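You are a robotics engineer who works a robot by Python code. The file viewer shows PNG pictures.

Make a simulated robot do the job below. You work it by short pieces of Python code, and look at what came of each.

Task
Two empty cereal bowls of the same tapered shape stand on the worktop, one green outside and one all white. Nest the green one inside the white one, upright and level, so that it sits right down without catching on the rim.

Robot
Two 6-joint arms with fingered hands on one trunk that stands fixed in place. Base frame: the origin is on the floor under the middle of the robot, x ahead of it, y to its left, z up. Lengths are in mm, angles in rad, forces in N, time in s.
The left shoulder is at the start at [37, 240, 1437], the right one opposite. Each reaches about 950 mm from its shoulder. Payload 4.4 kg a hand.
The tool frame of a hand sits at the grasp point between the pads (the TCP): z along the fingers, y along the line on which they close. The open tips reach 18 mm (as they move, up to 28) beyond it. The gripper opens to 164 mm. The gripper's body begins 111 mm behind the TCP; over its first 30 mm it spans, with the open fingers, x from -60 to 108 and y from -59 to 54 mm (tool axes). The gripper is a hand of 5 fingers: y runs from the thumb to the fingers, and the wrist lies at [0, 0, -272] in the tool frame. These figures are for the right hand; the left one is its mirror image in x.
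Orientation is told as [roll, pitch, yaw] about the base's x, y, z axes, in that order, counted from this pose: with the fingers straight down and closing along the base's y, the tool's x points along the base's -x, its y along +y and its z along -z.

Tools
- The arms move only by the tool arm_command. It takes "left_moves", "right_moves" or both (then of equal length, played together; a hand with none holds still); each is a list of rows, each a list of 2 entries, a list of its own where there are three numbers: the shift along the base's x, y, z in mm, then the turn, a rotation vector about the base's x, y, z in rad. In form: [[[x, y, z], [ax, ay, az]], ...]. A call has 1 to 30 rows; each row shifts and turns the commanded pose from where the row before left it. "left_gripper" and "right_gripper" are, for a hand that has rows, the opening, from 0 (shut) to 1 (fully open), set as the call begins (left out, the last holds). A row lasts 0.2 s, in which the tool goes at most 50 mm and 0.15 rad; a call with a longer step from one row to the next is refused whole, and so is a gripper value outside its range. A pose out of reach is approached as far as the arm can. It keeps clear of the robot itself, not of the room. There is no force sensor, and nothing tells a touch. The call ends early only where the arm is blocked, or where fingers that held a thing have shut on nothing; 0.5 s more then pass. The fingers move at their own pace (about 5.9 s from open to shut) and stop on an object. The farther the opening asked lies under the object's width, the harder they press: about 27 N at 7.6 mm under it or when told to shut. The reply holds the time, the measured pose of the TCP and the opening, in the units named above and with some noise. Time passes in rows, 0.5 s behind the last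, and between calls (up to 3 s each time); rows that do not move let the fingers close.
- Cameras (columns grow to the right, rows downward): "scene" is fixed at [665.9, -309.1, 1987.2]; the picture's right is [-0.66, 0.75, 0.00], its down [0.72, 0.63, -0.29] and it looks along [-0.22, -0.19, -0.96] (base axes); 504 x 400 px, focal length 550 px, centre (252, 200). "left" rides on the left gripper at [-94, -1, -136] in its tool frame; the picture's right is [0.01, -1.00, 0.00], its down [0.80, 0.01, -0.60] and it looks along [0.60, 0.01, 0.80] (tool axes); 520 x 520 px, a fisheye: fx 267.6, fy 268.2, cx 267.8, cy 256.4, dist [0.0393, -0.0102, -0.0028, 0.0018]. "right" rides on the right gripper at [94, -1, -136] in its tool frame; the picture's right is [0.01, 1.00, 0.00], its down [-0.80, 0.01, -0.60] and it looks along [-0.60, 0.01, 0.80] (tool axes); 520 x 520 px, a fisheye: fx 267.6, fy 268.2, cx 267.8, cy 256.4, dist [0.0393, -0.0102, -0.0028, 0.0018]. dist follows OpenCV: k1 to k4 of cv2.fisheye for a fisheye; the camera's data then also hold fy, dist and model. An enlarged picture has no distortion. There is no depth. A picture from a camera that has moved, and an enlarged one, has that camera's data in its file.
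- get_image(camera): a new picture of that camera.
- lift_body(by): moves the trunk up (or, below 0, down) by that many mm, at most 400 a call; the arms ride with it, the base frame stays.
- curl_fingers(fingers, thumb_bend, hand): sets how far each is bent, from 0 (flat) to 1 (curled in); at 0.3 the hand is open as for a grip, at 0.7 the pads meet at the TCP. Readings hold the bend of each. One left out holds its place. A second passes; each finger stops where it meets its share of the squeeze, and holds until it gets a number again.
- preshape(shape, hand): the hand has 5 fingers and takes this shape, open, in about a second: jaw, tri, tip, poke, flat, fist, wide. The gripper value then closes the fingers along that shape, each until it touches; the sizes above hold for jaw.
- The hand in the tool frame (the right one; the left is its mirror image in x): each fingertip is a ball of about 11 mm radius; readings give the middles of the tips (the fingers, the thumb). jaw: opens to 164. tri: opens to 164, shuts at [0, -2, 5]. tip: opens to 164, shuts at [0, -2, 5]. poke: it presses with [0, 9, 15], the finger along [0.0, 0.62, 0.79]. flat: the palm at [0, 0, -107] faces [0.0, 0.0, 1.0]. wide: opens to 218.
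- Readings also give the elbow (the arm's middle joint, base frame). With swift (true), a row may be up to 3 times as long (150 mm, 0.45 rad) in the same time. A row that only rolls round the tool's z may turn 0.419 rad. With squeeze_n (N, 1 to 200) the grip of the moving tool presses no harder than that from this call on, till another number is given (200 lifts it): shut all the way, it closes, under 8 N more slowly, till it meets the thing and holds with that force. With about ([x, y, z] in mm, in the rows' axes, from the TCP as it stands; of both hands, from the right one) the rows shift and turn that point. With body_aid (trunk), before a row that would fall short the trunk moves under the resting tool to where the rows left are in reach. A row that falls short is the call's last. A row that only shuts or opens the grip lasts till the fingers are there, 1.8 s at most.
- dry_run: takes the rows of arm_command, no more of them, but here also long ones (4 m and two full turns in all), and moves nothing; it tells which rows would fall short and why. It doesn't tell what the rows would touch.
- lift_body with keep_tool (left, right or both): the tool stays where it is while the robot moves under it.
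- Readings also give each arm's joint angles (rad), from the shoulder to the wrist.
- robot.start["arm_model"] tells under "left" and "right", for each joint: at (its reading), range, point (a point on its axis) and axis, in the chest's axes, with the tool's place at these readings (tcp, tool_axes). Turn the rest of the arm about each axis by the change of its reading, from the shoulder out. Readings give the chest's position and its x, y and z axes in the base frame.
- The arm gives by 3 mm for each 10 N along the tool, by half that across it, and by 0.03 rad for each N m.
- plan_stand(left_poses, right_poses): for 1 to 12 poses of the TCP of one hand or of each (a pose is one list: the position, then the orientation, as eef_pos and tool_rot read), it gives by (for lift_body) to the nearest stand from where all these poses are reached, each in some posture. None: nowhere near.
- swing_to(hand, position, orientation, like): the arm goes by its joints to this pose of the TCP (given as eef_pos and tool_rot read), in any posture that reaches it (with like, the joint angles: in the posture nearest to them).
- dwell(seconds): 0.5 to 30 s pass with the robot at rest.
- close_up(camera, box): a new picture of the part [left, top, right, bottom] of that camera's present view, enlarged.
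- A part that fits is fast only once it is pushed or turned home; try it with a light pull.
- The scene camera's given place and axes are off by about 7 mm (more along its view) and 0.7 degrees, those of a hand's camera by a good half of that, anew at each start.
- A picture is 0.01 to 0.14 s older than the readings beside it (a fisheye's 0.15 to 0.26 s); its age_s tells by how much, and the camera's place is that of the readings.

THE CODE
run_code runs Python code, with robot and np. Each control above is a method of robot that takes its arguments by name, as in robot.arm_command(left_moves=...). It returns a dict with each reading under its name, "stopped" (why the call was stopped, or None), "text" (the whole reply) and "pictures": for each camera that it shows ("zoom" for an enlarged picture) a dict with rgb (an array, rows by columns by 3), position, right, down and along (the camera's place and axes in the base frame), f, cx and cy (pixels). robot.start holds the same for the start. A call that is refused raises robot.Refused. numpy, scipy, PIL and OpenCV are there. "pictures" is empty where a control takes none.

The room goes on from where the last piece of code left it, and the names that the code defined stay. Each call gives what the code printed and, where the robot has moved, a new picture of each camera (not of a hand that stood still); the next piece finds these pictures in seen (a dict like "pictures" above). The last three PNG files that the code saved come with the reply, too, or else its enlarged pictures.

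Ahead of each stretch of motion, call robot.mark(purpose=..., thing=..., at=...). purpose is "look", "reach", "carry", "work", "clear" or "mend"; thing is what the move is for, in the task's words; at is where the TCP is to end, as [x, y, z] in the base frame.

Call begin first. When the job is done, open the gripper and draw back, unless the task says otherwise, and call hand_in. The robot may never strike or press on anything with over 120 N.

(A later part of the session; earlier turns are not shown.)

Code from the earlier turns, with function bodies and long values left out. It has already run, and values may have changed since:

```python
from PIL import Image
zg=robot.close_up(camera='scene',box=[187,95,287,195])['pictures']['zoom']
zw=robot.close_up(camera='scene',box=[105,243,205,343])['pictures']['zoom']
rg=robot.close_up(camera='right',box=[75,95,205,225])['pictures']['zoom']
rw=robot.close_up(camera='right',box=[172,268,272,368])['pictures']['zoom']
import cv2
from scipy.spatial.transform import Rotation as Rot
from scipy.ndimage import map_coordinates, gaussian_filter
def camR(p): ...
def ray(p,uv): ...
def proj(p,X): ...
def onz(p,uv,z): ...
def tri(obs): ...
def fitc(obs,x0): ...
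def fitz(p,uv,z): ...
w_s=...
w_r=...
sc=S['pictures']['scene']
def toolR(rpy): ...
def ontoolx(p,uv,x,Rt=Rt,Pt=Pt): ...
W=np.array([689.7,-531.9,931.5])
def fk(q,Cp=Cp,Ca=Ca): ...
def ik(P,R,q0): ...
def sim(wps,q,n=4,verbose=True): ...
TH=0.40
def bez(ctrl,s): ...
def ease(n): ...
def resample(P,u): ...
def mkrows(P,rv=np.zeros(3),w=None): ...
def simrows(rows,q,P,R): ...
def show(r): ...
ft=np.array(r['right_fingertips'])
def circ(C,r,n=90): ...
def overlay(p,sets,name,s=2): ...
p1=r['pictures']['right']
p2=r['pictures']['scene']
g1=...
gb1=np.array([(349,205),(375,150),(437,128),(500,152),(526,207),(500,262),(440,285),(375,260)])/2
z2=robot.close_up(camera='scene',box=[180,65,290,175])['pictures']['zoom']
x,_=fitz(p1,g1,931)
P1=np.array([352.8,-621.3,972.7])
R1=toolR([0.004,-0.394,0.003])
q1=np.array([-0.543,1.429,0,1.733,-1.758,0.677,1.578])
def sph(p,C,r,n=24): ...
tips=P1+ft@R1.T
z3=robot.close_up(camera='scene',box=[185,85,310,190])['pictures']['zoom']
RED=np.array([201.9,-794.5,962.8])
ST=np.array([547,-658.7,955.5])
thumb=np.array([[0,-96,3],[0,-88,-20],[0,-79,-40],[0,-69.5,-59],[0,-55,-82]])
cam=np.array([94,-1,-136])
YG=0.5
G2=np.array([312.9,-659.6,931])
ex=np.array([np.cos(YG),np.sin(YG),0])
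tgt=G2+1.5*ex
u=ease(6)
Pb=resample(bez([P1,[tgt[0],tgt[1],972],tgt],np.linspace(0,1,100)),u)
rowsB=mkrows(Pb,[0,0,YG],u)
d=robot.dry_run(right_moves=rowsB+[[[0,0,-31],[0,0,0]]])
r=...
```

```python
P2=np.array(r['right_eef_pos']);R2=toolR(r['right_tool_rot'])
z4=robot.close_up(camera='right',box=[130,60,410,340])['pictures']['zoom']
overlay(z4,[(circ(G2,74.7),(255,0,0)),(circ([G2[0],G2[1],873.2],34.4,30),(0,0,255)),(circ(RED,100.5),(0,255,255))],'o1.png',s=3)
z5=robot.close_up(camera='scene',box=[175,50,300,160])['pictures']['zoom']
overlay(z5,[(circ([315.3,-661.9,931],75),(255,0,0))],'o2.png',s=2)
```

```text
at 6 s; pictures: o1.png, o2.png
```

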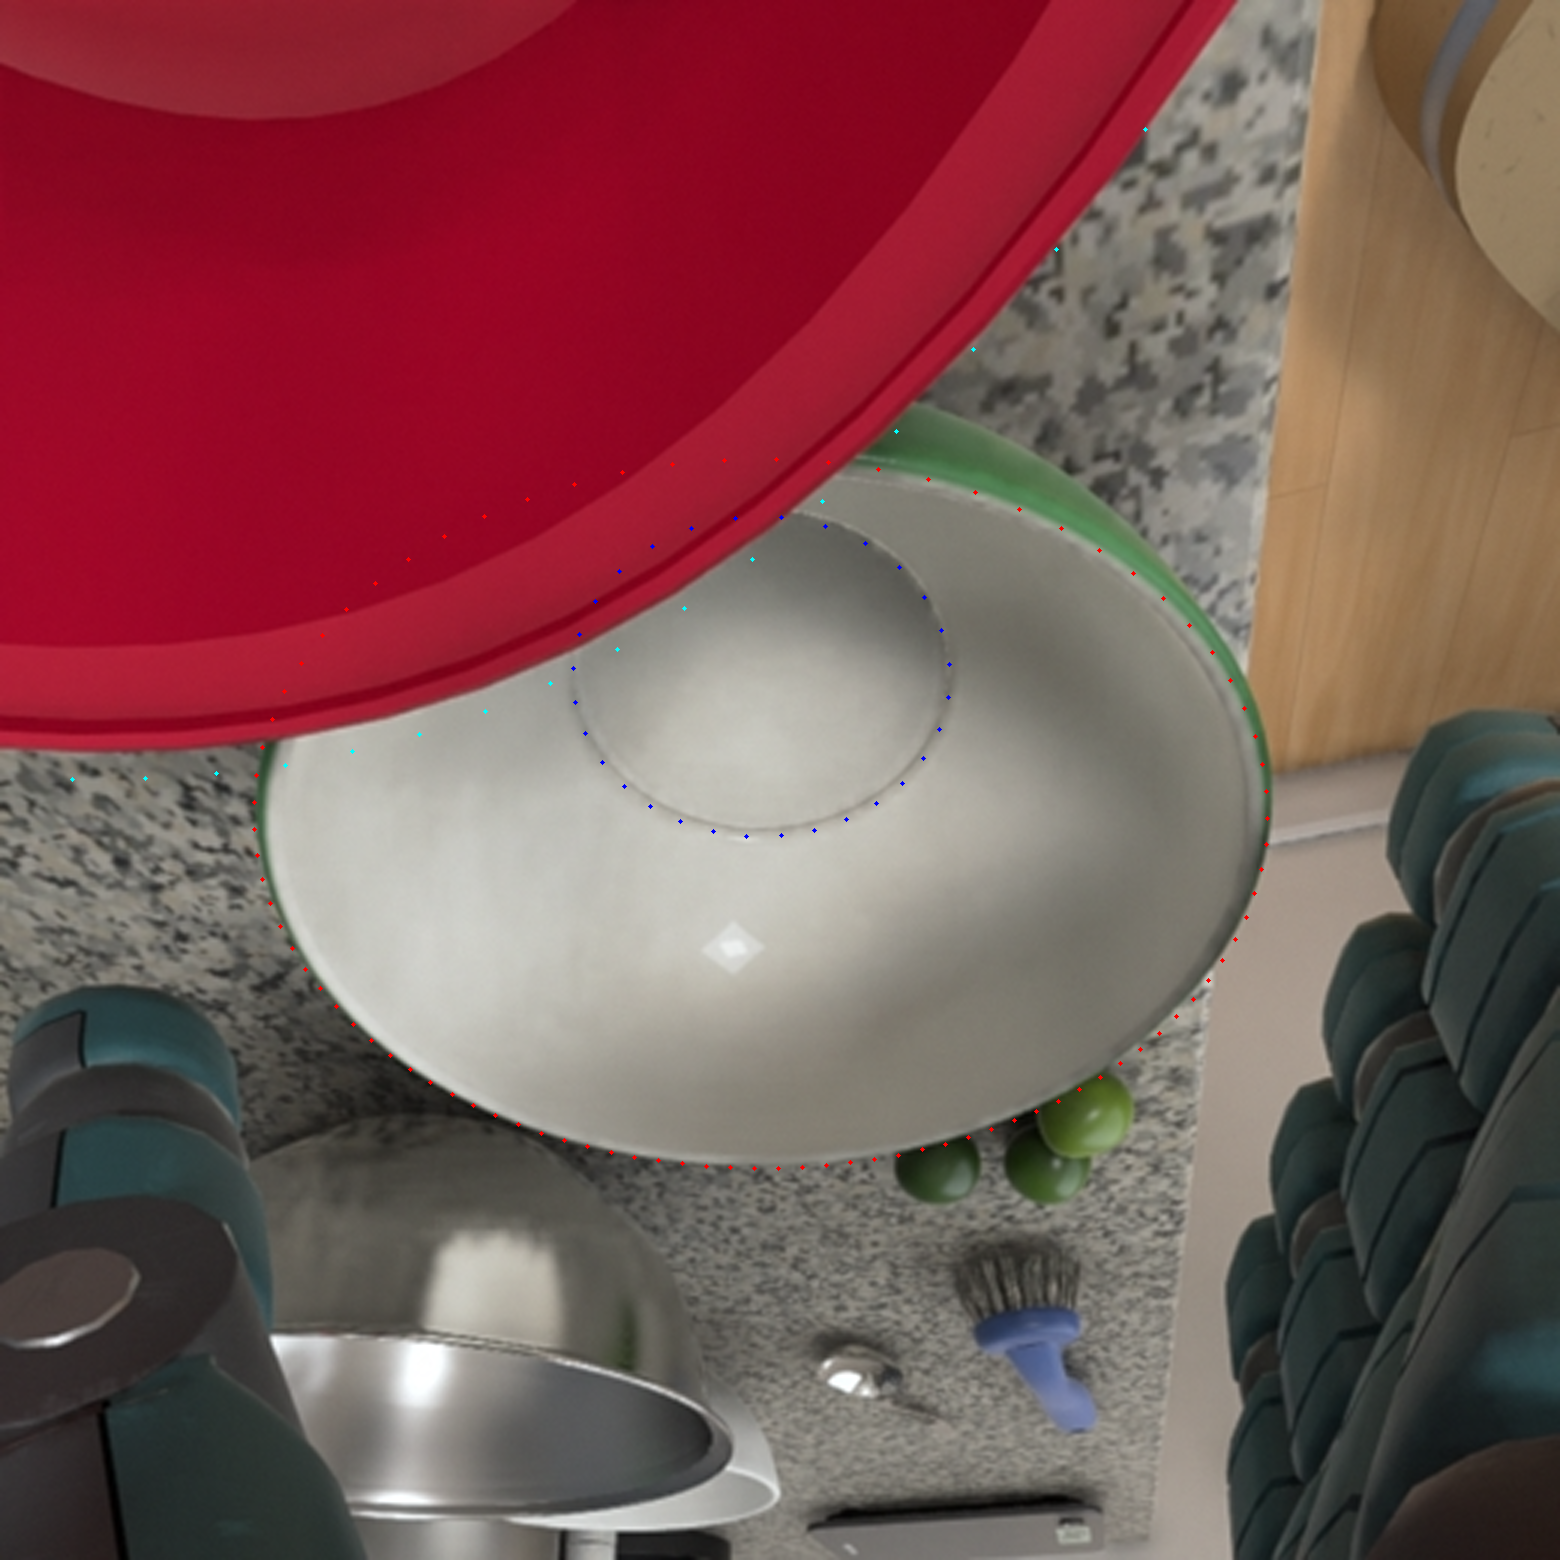

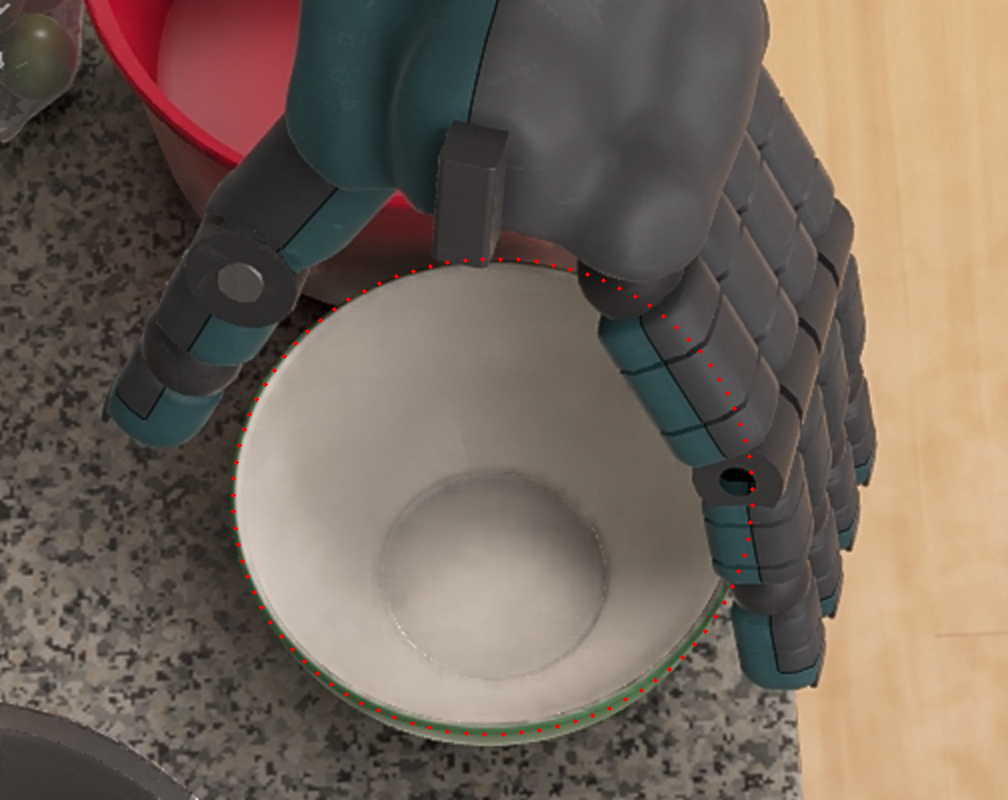

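```python
tgt=np.array([313.5,-659.0,925])
Pc=resample(bez([P2,[tgt[0],tgt[1],948],tgt],np.linspace(0,1,100)),ease(4))
robot.mark(purpose='reach',thing='green bowl',at=tgt.tolist())
r=robot.arm_command(right_moves=mkrows(Pc));show(r)
Z=[[0,0,0],[0,0,0]]
if r['stopped'] is None and np.linalg.norm(np.array(r['right_eef_pos'])-tgt)<4:
    r=robot.arm_command(right_moves=[Z,Z],right_gripper=0.82,squeeze_n=22);show(r)
```

```text
stopped None
time_s 6.7
right_eef_pos [312.7, -657.8, 925.0]
right_tool_rot [0.004, -0.401, 0.495]
right_grip_width 163.9
right_shape tri
right_bend [0.3, 0.3]
right_fingertips [[43.5, 93.5, 6.8], [14.1, 92.8, 7.1], [-14.1, 93.4, 7.1], [-42.9, 93.1, 6.5], [-0.5, -96.3, 4.1]]
right_joint angles [-0.445, 1.271, 0.0, 1.379, -1.356, 0.866, 0.504]
chest position [7.9, -6.5, 1428.8]
stopped None
time_s 8.1
right_eef_pos [312.6, -657.9, 925.1]
right_tool_rot [0.005, -0.4, 0.495]
right_grip_width 150.9
right_shape tri
right_bend [0.34, 0.33]
right_fingertips [[43.3, 84.3, 7.6], [13.6, 84.2, 6.8], [-13.5, 84.0, 6.7], [-43.3, 84.0, 8.4], [0.3, -85.6, 5.5]]
right_joint angles [-0.445, 1.272, 0.0, 1.379, -1.356, 0.867, 0.506]
chest position [8.0, -6.6, 1428.8]
at 8 s; pictures: scene, right
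```

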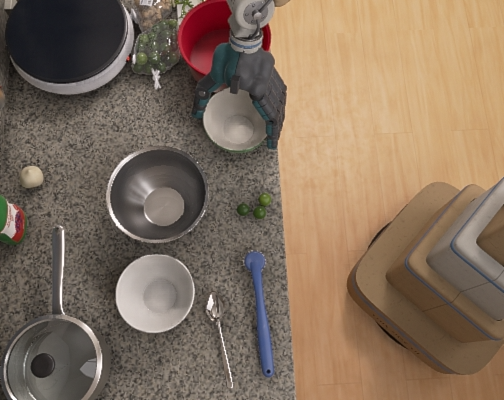

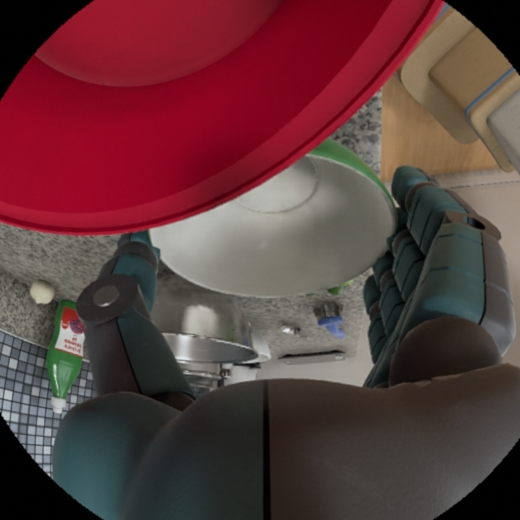

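```python
Pg=np.array(r['right_eef_pos']);Rg=toolR(r['right_tool_rot'])
Pd=np.array([Pg,Pg+[1,1.3,4],Pg+[5,6,14],Pg+[10,12,25],Pg+[13,16,31]])
robot.mark(purpose='carry',thing='green bowl',at=[690,-532,940])
r=robot.arm_command(right_moves=mkrows(Pd));show(r)
P3=np.array(r['right_eef_pos']);R3=toolR(r['right_tool_rot'])
Gg=np.array([311.7,-658.5,931]);gt=(Gg-Pg)@Rg
C=P3+R3@gt
z6=robot.close_up(camera='right',box=[130,80,410,360])['pictures']['zoom']
overlay(z6,[(circ(C,74.7),(255,0,0)),(circ(C-[0,0,57.8],34.4,30),(0,0,255))],'o1.png',s=2)
z7=robot.close_up(camera='scene',box=[175,50,300,160])['pictures']['zoom']
overlay(z7,[(circ(C+[3,-2.2,0],75),(255,0,0)),(circ(C+[3.8,-3,-57.8],34.4,30),(0,0,255))],'o2.png',s=2)
```

```text
stopped None
time_s 9.3
right_eef_pos [325.8, -641.4, 957.3]
right_tool_rot [0.004, -0.396, 0.5]
right_grip_width 150.9
right_shape tri
right_bend [0.34, 0.33]
right_fingertips [[43.3, 84.3, 7.6], [13.6, 84.2, 6.8], [-13.5, 84.0, 6.7], [-43.3, 84.0, 8.4], [0.3, -85.6, 5.5]]
right_joint angles [-0.489, 1.37, 0.0, 1.482, -1.321, 0.831, 0.599]
chest position [8.3, -6.7, 1428.8]
at 9 s; pictures: scene, right, o1.png, o2.png
```

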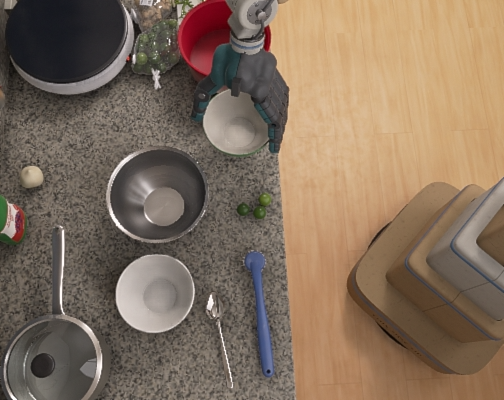

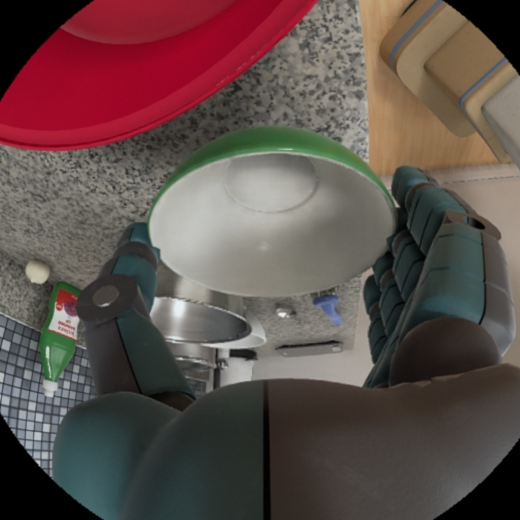

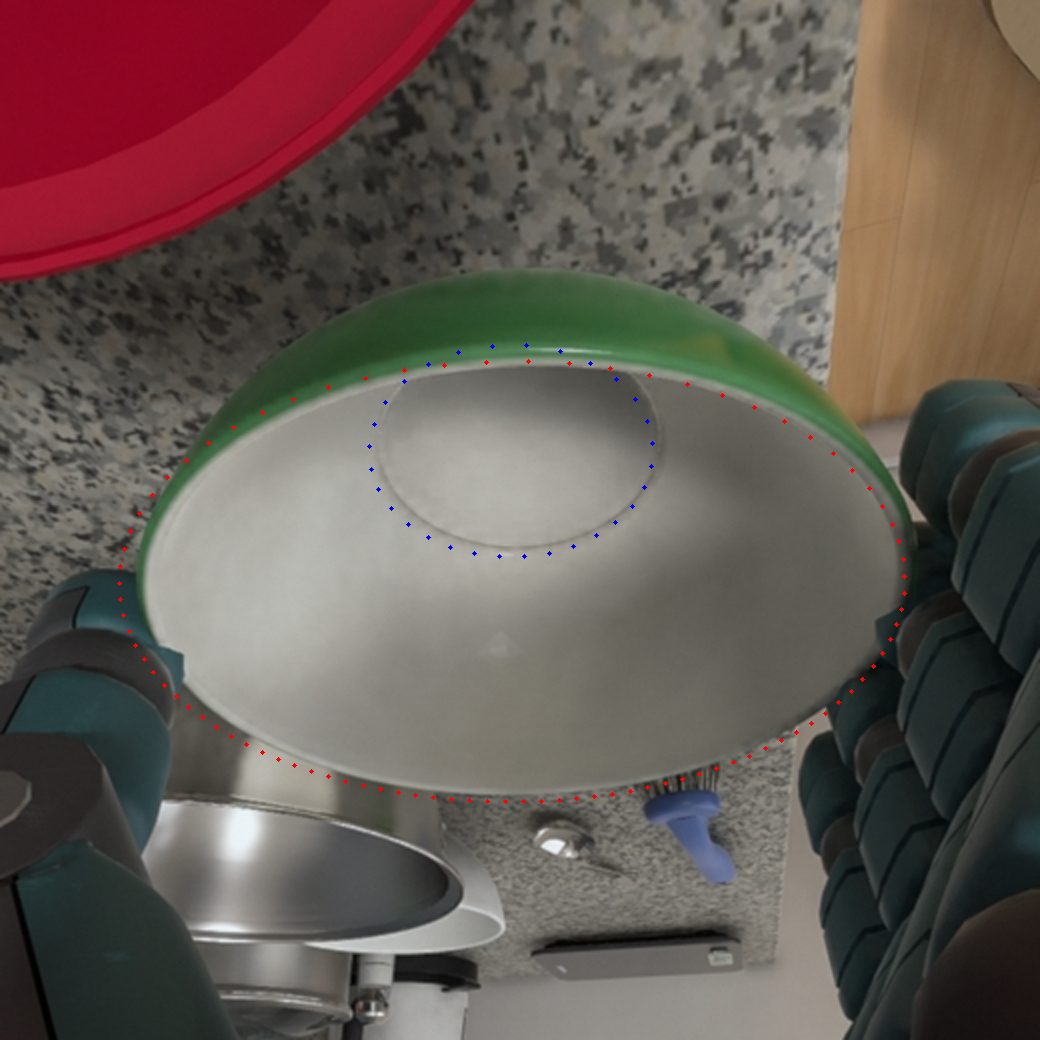

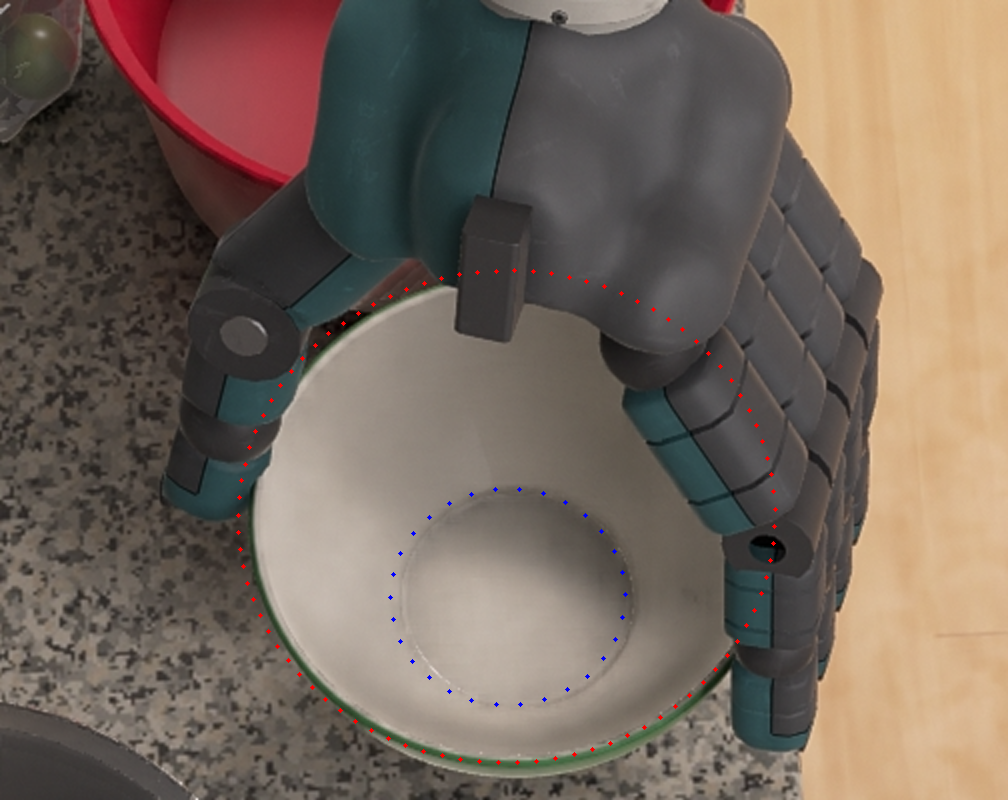

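```python
gt=(C+R3[:,1]*2.5-[0,0,1]-P3)@R3
Rw=Rot.from_rotvec([0,0,-YG]).as_matrix()@R3
tw=W-Rw@gt;print(gt,tw)
hov=np.array([tw[0],tw[1],1018])
u=ease(18)
Pe=resample(bez([P3,[345,-590,1030],[470,-500,1060],[660,-530,1055],hov],np.linspace(0,1,300)),u)
rowsE=mkrows(Pe,[0,0,-YG],u)
for p in Pe: print(p.round(0),'bottom',round(p[2]-68),'to steel',round(np.linalg.norm(p[:2]-ST[:2])))
d=robot.dry_run(right_moves=rowsE+[[[0,0,-85],[0,0,0]]]);print(d['text'])
if d['text'].startswith('every'):
    robot.mark(purpose='carry',thing='green bowl',at=[float(tw[0]),float(tw[1]),940])
    r=robot.arm_command(right_moves=rowsE);show(r)
    P4=np.array(r['right_eef_pos']);R4=toolR(r['right_tool_rot']);C=P4+R4@gt;print(C)
    z8=robot.close_up(camera='right',box=[120,30,420,330])['pictures']['zoom']
    overlay(z8,[(circ(C,74.7),(255,0,0)),(circ(C-[0,0,57.8],34.4,30),(0,0,255)),(circ(W,74.7),(255,0,255))],'o1.png',s=3)
    z9=robot.close_up(camera='scene',box=[85,230,215,350])['pictures']['zoom']
    overlay(z9,[(circ(C,74.7),(255,0,0)),(circ(C-[0,0,57.8],34.4,30),(0,0,255)),(circ([689.6,-534.7,931.5],75.2),(255,0,255))],'o2.png',s=2)
```

```text
[-0.92   2.425 -4.931] [ 690.757 -534.305  926.586]
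[ 326. -641.  957.] bottom 889 to steel 222
[ 327. -640.  960.] bottom 892 to steel 221
[ 329. -634.  967.] bottom 899 to steel 219
[ 335. -624.  978.] bottom 910 to steel 214
[ 347. -612.  991.] bottom 923 to steel 206
[ 364. -597. 1005.] bottom 937 to steel 194
[ 387. -581. 1017.] bottom 949 to steel 178
[ 415. -566. 1027.] bottom 959 to steel 161
[ 448. -553. 1036.] bottom 968 to steel 145
[ 483. -543. 1041.] bottom 973 to steel 132
[ 520. -535. 1045.] bottom 977 to steel 126
[ 555. -531. 1046.] bottom 978 to steel 128
[ 589. -529. 1045.] bottom 977 to steel 137
[ 620. -528. 1042.] bottom 974 to steel 149
[ 646. -529. 1038.] bottom 970 to steel 163
[ 666. -531. 1032.] bottom 964 to steel 175
[ 681. -533. 1026.] bottom 958 to steel 184
[ 689. -534. 1020.] bottom 952 to steel 189
[ 691. -534. 1018.] bottom 950 to steel 190
every row is in reach
right fingertips at the last pose, as now bent (base frame): [[654.0, -451.0, 909.0], [681.0, -451.0, 921.0], [707.0, -451.0, 931.0], [734.0, -451.0, 942.0], [693.0, -620.0, 928.0]]
stopped None
time_s 13.2
right_eef_pos [691.5, -535.2, 1016.4]
right_tool_rot [0.003, -0.395, 0.004]
right_grip_width 150.8
right_shape tri
right_bend [0.34, 0.33]
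right_fingertips [[43.3, 84.3, 7.6], [13.6, 84.2, 6.8], [-13.5, 84.0, 6.7], [-43.3, 84.0, 8.4], [0.3, -85.6, 5.5]]
right_joint angles [0.684, 0.714, 0.0, 0.916, -2.442, 1.318, 1.342]
chest position [12.1, -5.7, 1429.0]
[ 690.439 -532.794 1021.312]
at 13 s; pictures: scene, right, o1.png, o2.png
```

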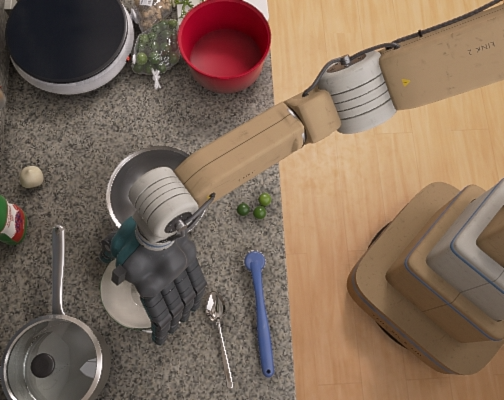

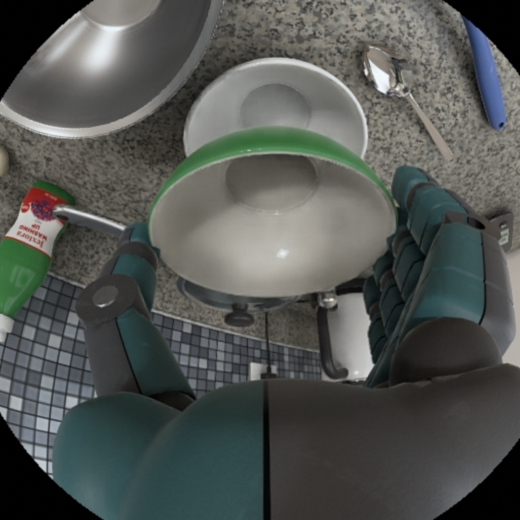

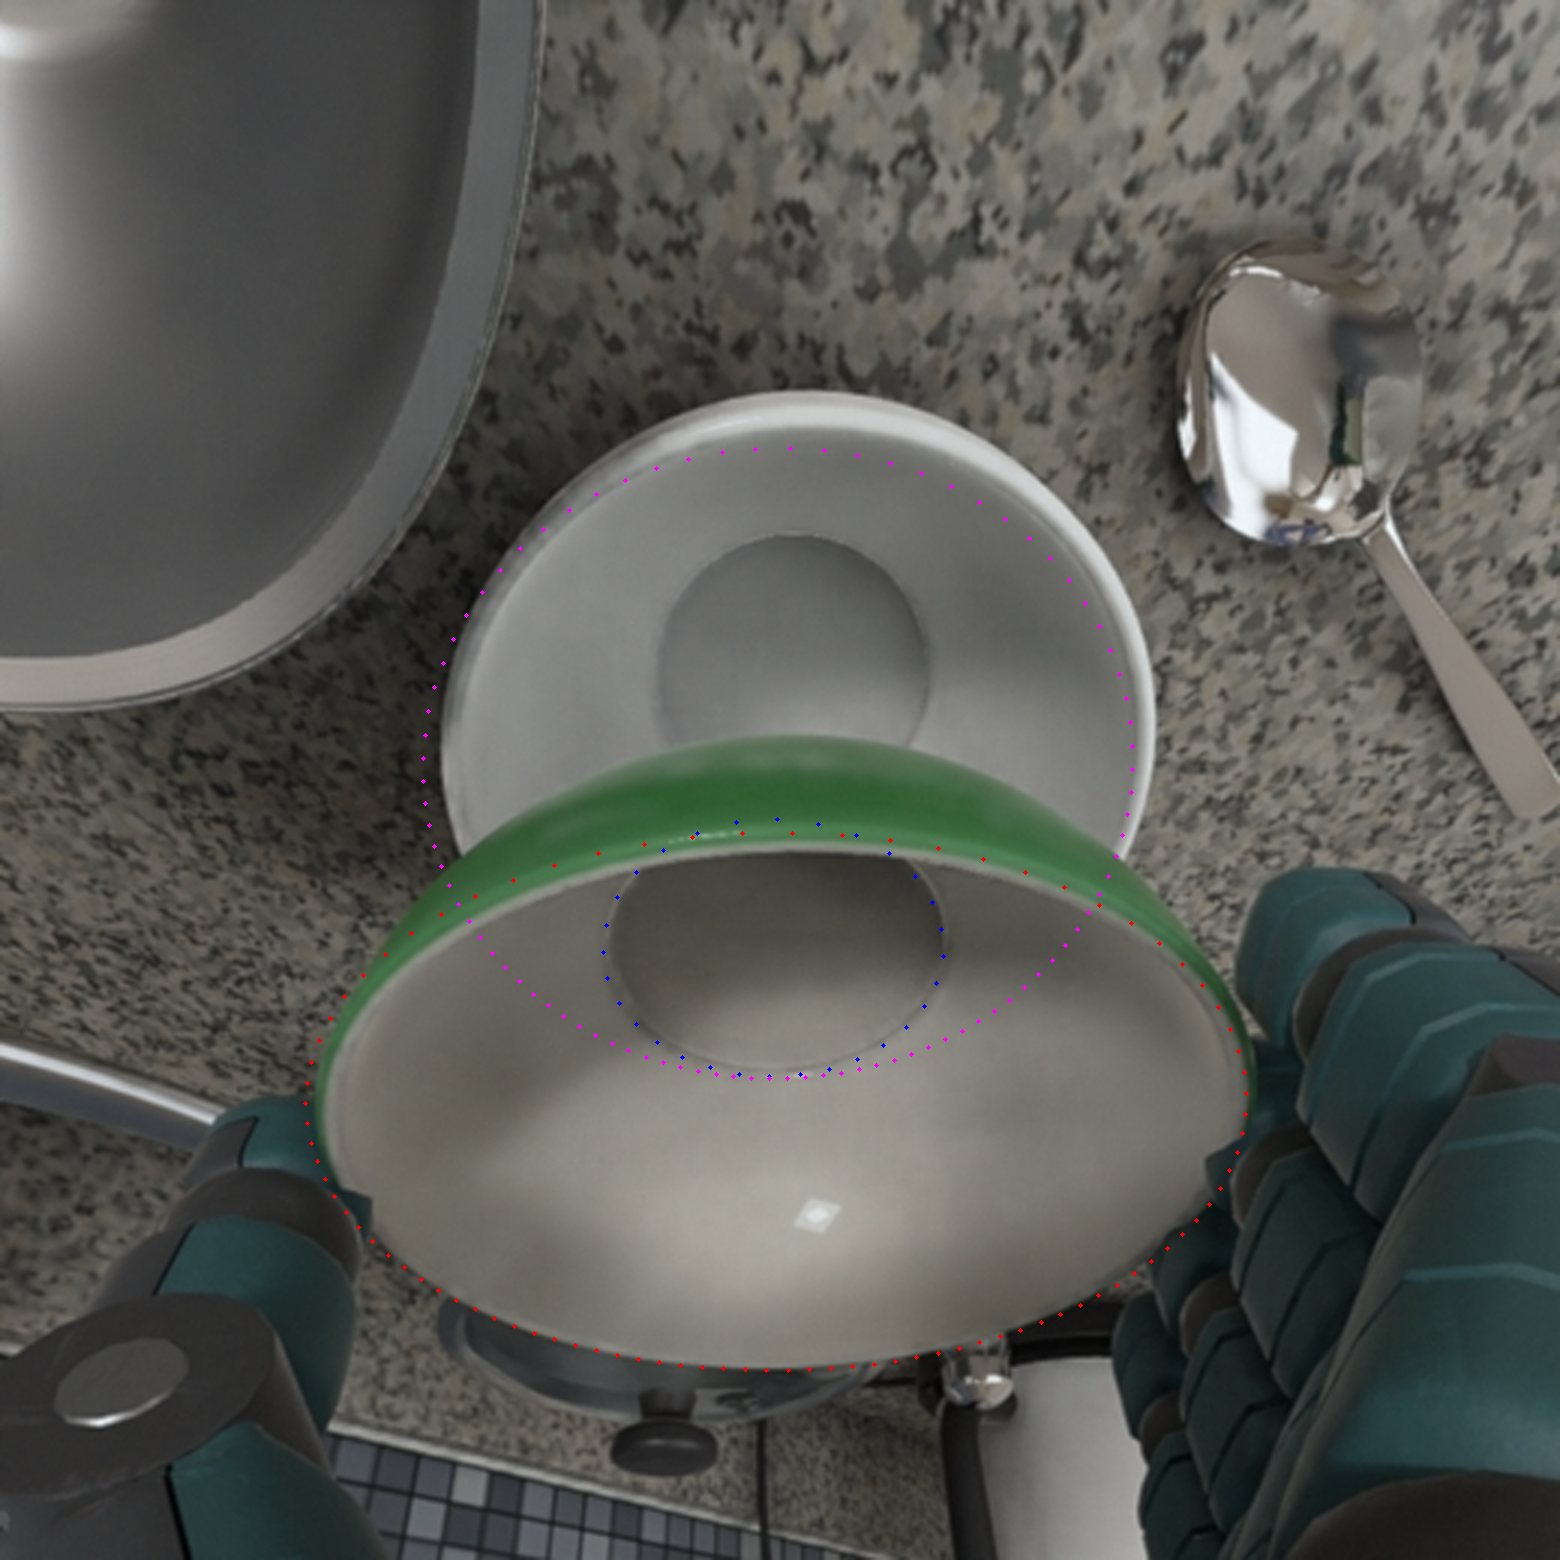

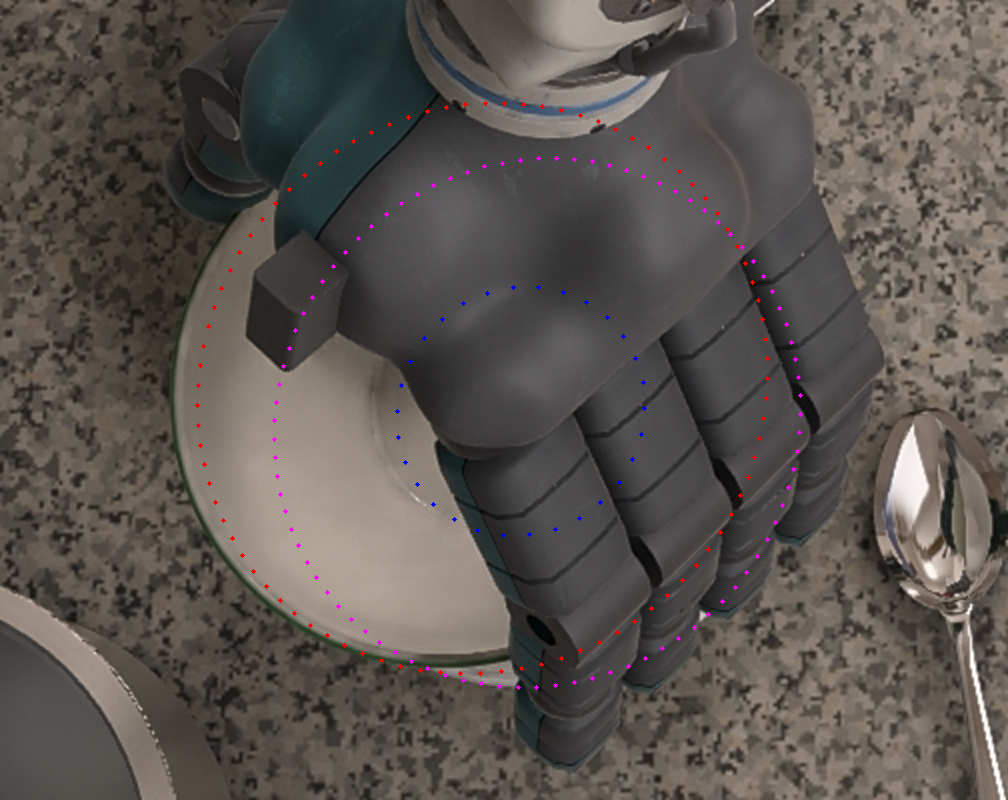

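```python
w_rim=np.array([(462,855),(441,755),(455,655),(500,560),(580,470),(690,410),(815,389),(940,418),(1050,490),(1125,595),(1156,720),(1145,805),(1127,858)])/3
w_bot=np.array([(668,735),(657,670),(680,595),(730,551),(797,533),(860,552),(912,602),(931,670),(912,740)])/3
g_rim=np.array([(315,1110),(322,1170),(400,1268),(480,1315),(600,1351),(770,1367),(900,1357),(1020,1328),(1130,1270),(1250,1110),(1256,1075),(1000,862),(800,835),(600,862)])/3
g_bot=np.array([(607,950),(625,1005),(680,1052),(775,1072),(870,1047),(925,1000),(947,935),(925,880)])/3
for z in (925,928,931,934): print(z,'white rim',fitz(z8,w_rim,z),'bottom',fitz(z8,w_bot,z-57.8))
for z in (1018,1020,1022): print(z,'green rim',fitz(z8,g_rim,z),'bottom',fitz(z8,g_bot,z-57.8))
gs=np.array([(205,250),(180,325),(170,395),(185,490),(235,575),(310,635),(420,667),(500,660)])/2
print('scene green',fitz(z9,gs,1020),'scene white',fitz(zw,w_s,930))
```

```text
925 white rim (array([ 686.7, -527.7,   75.8]), np.float64(0.58)) bottom (array([ 688.5, -527.4,   34.9]), np.float64(0.21))
928 white rim (array([ 684.5, -527.9,   74.5]), np.float64(0.57)) bottom (array([ 686.7, -527.5,   34.4]), np.float64(0.21))
931 white rim (array([ 682.3, -528. ,   73.3]), np.float64(0.56)) bottom (array([ 685. , -527.7,   34. ]), np.float64(0.2))
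934 white rim (array([ 680.1, -528.2,   72. ]), np.float64(0.55)) bottom (array([ 683.3, -527.8,   33.5]), np.float64(0.2))
1018 green rim (array([ 695.4, -532.8,   77.3]), np.float64(1.08)) bottom (array([ 692.2, -532.4,   35. ]), np.float64(0.36))
1020 green rim (array([ 692.2, -532.9,   75.5]), np.float64(1.05)) bottom (array([ 690.2, -532.4,   34.5]), np.float64(0.35))
1022 green rim (array([ 688.9, -533. ,   73.8]), np.float64(1.03)) bottom (array([ 688.3, -532.5,   34. ]), np.float64(0.35))
scene green (array([ 693. , -539.8,   75.7]), np.float64(0.31)) scene white (array([ 689.7, -535.1,   75.3]), np.float64(0.38))
at 13 s; pictures: none, as the robot has not moved
```

```python
def patch(p,c,z,h=14,n=57):
    g=np.linspace(-h,h,n);X=np.c_[(c[0]+g[:,None]+0*g).ravel(),(c[1]+g+0*g[:,None]).ravel(),np.full(n*n,z)]
    uv=proj(p,X);im=p['rgb'].mean(2)
    v=gaussian_filter(map_coordinates(im,[uv[:,1]-.5,uv[:,0]-.5],order=1).reshape(n,n),1.5)
    return (v-gaussian_filter(v,10)).astype(np.float32)
for pa,uv,pb in [(zg,(60,100),rg),(zg,(230,370),rg),(zg,(340,375),rg),(zw,(450,90),rw),(zw,(450,90),z8)]:
    c0=onz(pa,uv,860)[0];best=[]
    for z in np.arange(848,872,1.):
        A=patch(pa,c0,z,12,49);B=patch(pb,c0,z,22,89)
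        m=cv2.matchTemplate(B,A,cv2.TM_CCOEFF_NORMED);i=np.unravel_index(m.argmax(),m.shape)
        best.append((round(float(np.hypot(i[0]-20,i[1]-20)/2),1),z,round(float(m.max()),2),(i[0]-20)/2,(i[1]-20)/2))
    print(c0.round(0),np.array(sorted(best)[:2]).tolist())
```

```text
[ 365. -761.  860.] [[1.1, 864.0, 0.72, 1.0, 0.5], [1.1, 865.0, 0.77, 0.5, 1.0]]
[ 421. -583.  860.] [[2.8, 854.0, 0.22, -2.0, -2.0], [3.2, 855.0, 0.23, -2.5, -2.0]]
[ 384. -537.  860.] [[1.4, 861.0, 0.29, -1.0, 1.0], [1.8, 862.0, 0.3, -1.5, 1.0]]
[ 584. -512.  860.] [[4.0, 862.0, 0.24, 0.0, 4.0], [4.0, 863.0, 0.21, -0.5, 4.0]]
[ 584. -512.  860.] [[6.5, 871.0, 0.3, -5.5, 3.5], [6.7, 865.0, 0.33, -4.5, 5.0]]
at 13 s; pictures: none, as the robot has not moved
```

```python
tgt=P4+[-4,4.9,-79]
u=np.array([0,.06,.2,.4,.6,.76,.87,.94,.98,1])
Pf=resample(bez([P4,[tgt[0],tgt[1],P4[2]-12],[tgt[0],tgt[1],P4[2]-25],tgt],np.linspace(0,1,100)),u)
robot.mark(purpose='carry',thing='green bowl',at=tgt.round(1).tolist())
r=robot.arm_command(right_moves=mkrows(Pf));show(r);print(tgt)
P5=np.array(r['right_eef_pos']);R5=toolR(r['right_tool_rot'])
gt=(np.array([690.3,-532.7,1021])-P4)@R4;C=P5+R5@gt;print(C)
W2=np.array([685.5,-527.7,928])
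z10=robot.close_up(camera='right',box=[120,30,420,330])['pictures']['zoom']
overlay(z10,[(circ(C,74.7),(255,0,0)),(circ(C-[0,0,57.8],34.4,30),(0,0,255)),(circ(W2,74.7),(255,0,255))],'o1.png',s=3)
z11=robot.close_up(camera='scene',box=[85,230,215,350])['pictures']['zoom']
overlay(z11,[(circ([689.6,-534.7,931.5],75.2),(255,0,255))],'o2.png',s=2)
```

```text
stopped None
time_s 15.2
right_eef_pos [689.1, -531.3, 948.7]
right_tool_rot [0.006, -0.404, 0.005]
right_grip_width 150.7
right_shape tri
right_bend [0.34, 0.34]
right_fingertips [[42.8, 85.0, 7.4], [13.9, 84.6, 6.9], [-14.3, 85.1, 6.4], [-43.1, 85.0, 7.2], [0.3, -85.6, 5.5]]
right_joint angles [0.686, 0.648, 0.0, 0.735, -2.452, 1.145, 1.253]
chest position [8.2, -3.2, 1428.8]
[ 687.5 -530.3  937.4]
[ 687.853 -528.816  953.296]
at 15 s; pictures: scene, right, o1.png, o2.png
```

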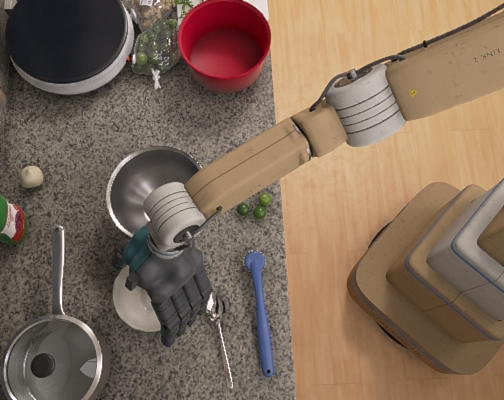

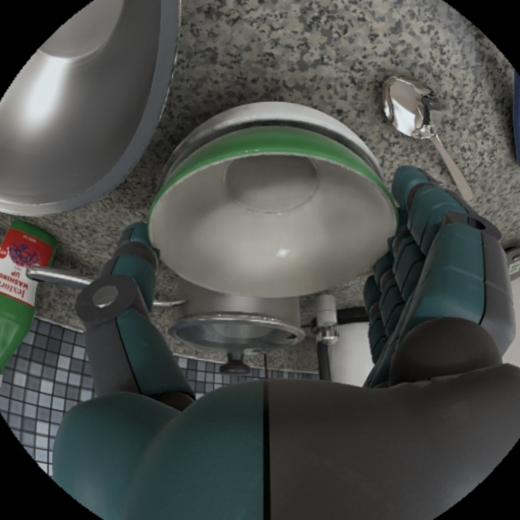

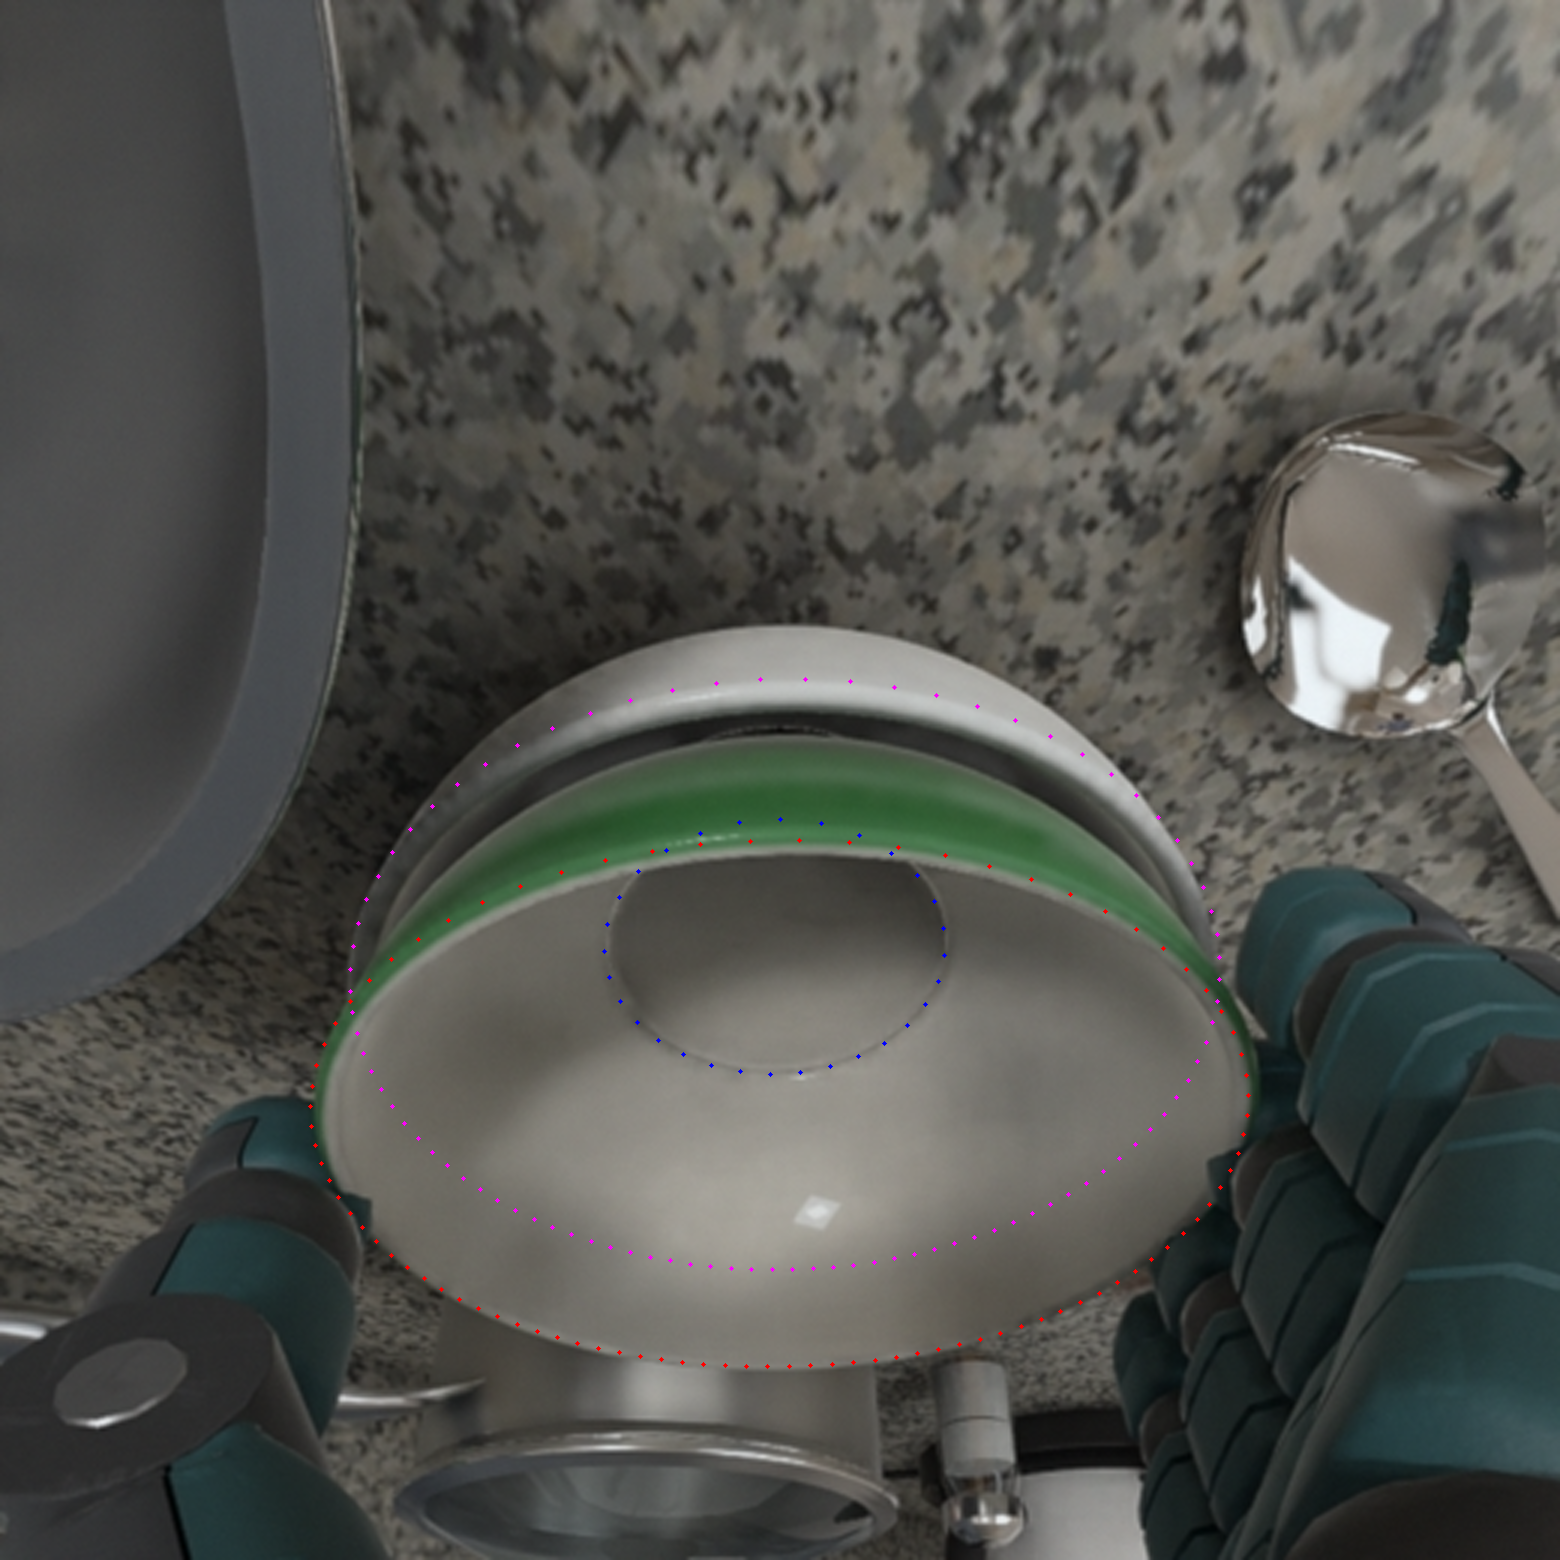

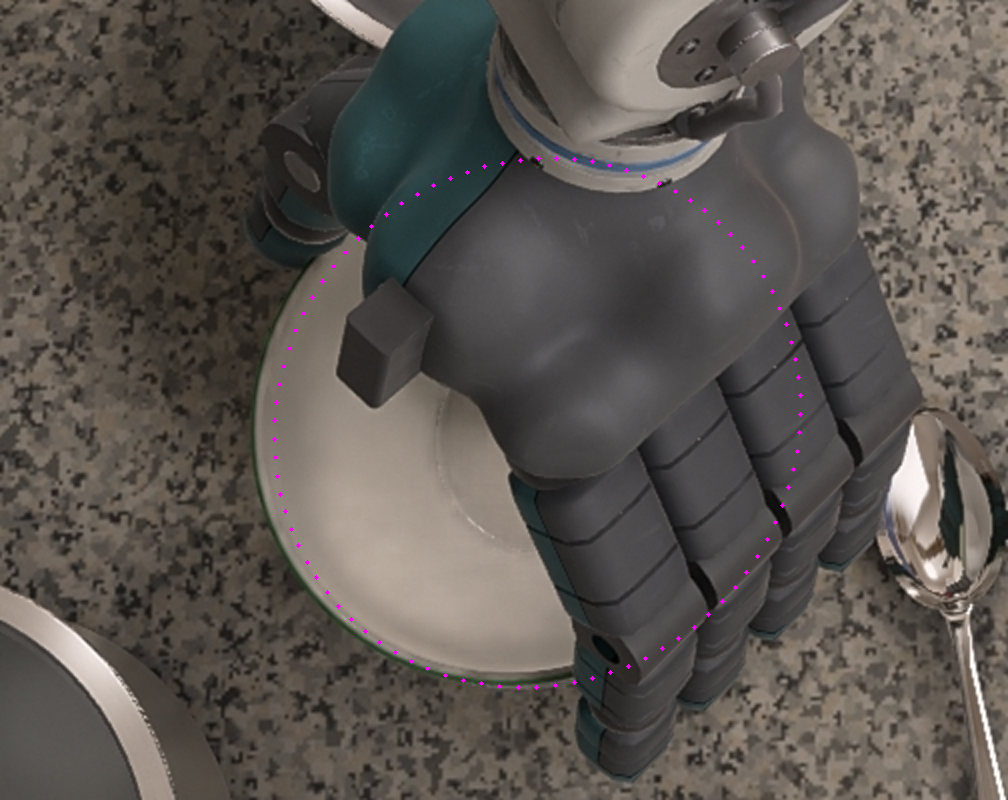

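```python
print(r['text'])
def envelope(p,uvs,Cc,depths):
    return np.array([np.linalg.norm(onz(p,uvs,Cc[2]-d)[:,:2]-Cc[:2],axis=1).min() for d in depths]).round(1)
dep=np.arange(0,72,5);print(dep)
sil=np.array([(200,455),(235,395),(290,328),(350,280),(420,244),(490,225),(570,218),(640,227),(710,256),(780,303),(835,365),(870,432),(893,500)])/2
cw,_=fitz(rw,w_r,936);print(cw)
print('white outer, start view',envelope(rw,sil,np.array([cw[0],cw[1],936]),dep))
gs_=np.array([(335,1030),(380,955),(450,870),(540,800),(650,755),(790,737),(930,757),(1050,810),(1140,880),(1210,965)])/3
print('green outer',envelope(z10,gs_,C,dep))
ws_=np.array([(352,960),(385,865),(450,770),(540,695),(650,645),(790,624),(920,645),(1040,700),(1130,785),(1195,880)])/3
print('white outer',envelope(z10,ws_,np.array([687,-528,928.]),dep))
za=robot.close_up(camera='right',box=[330,140,440,290])['pictures']['zoom']
zb=robot.close_up(camera='right',box=[115,140,225,290])['pictures']['zoom']
zc=robot.close_up(camera='right',box=[220,85,330,175])['pictures']['zoom']
for n,z in (('a',za),('b',zb),('c',zc)):
    Image.fromarray((255*(z['rgb']/255.)**0.6).astype(np.uint8)).resize((1040,1040),Image.LANCZOS).save(n+'.png')
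```

```text
time_s: 15.2
left_eef_pos: [633.8, 82.8, 986.4]
left_tool_rot: [0.003, 0.001, -0.001]
left_grip_width: 163.8
left_shape: jaw
left_bend: [0.3, 0.3]
left_fingertips: [[-42.2, 92.5, 6.0], [-13.5, 93.4, 5.6], [13.6, 93.3, 6.7], [42.7, 92.8, 5.7], [0.2, -96.9, 3.4]]
left_joint angles: [0.894, -0.056, 0.0, 0.939, 0.068, -1.775, 1.862]
left_elbow: [316.3, 177.2, 1223.4]
right_eef_pos: [689.1, -531.3, 948.7]
right_tool_rot: [0.006, -0.404, 0.005]
right_grip_width: 150.7
right_shape: tri
right_bend: [0.34, 0.34]
right_fingertips: [[42.8, 85.0, 7.4], [13.9, 84.6, 6.9], [-14.3, 85.1, 6.4], [-43.1, 85.0, 7.2], [0.3, -85.6, 5.5]]
right_joint angles: [0.686, 0.648, 0.0, 0.735, -2.452, 1.145, 1.253]
right_elbow: [267.5, -426.1, 1242.6]
right joints allow a turn about the tool's z of: [1.745, -4.189]
trunk travel left (down, up): [-681.0, 61.0]
chest position: [8.2, -3.2, 1428.8]
chest axes: [[1.0, -0.0002, -0.0062], [0.0002, 1.0, 0.0017], [0.0062, -0.0017, 1.0]]
[ 0  5 10 15 20 25 30 35 40 45 50 55 60 65 70]
[ 684.4 -528.6   74.8]
white outer, start view [73.9 73.7 72.2 71.2 69.4 67.6 65.4 62.5 59.  54.9 50.5 45.8 40.9 36.1 31.2]
green outer [74.3 73.8 72.6 71.6 70.3 68.5 66.5 63.7 60.6 57.4 54.3 51.1 47.9 44.8 41.6]
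white outer [74.9 74.6 73.7 72.6 71.3 69.1 66.7 64.2 61.6 59.  56.5 53.9 51.3 48.7 46.2]
at 15 s; pictures: a.png, b.png, c.png
```

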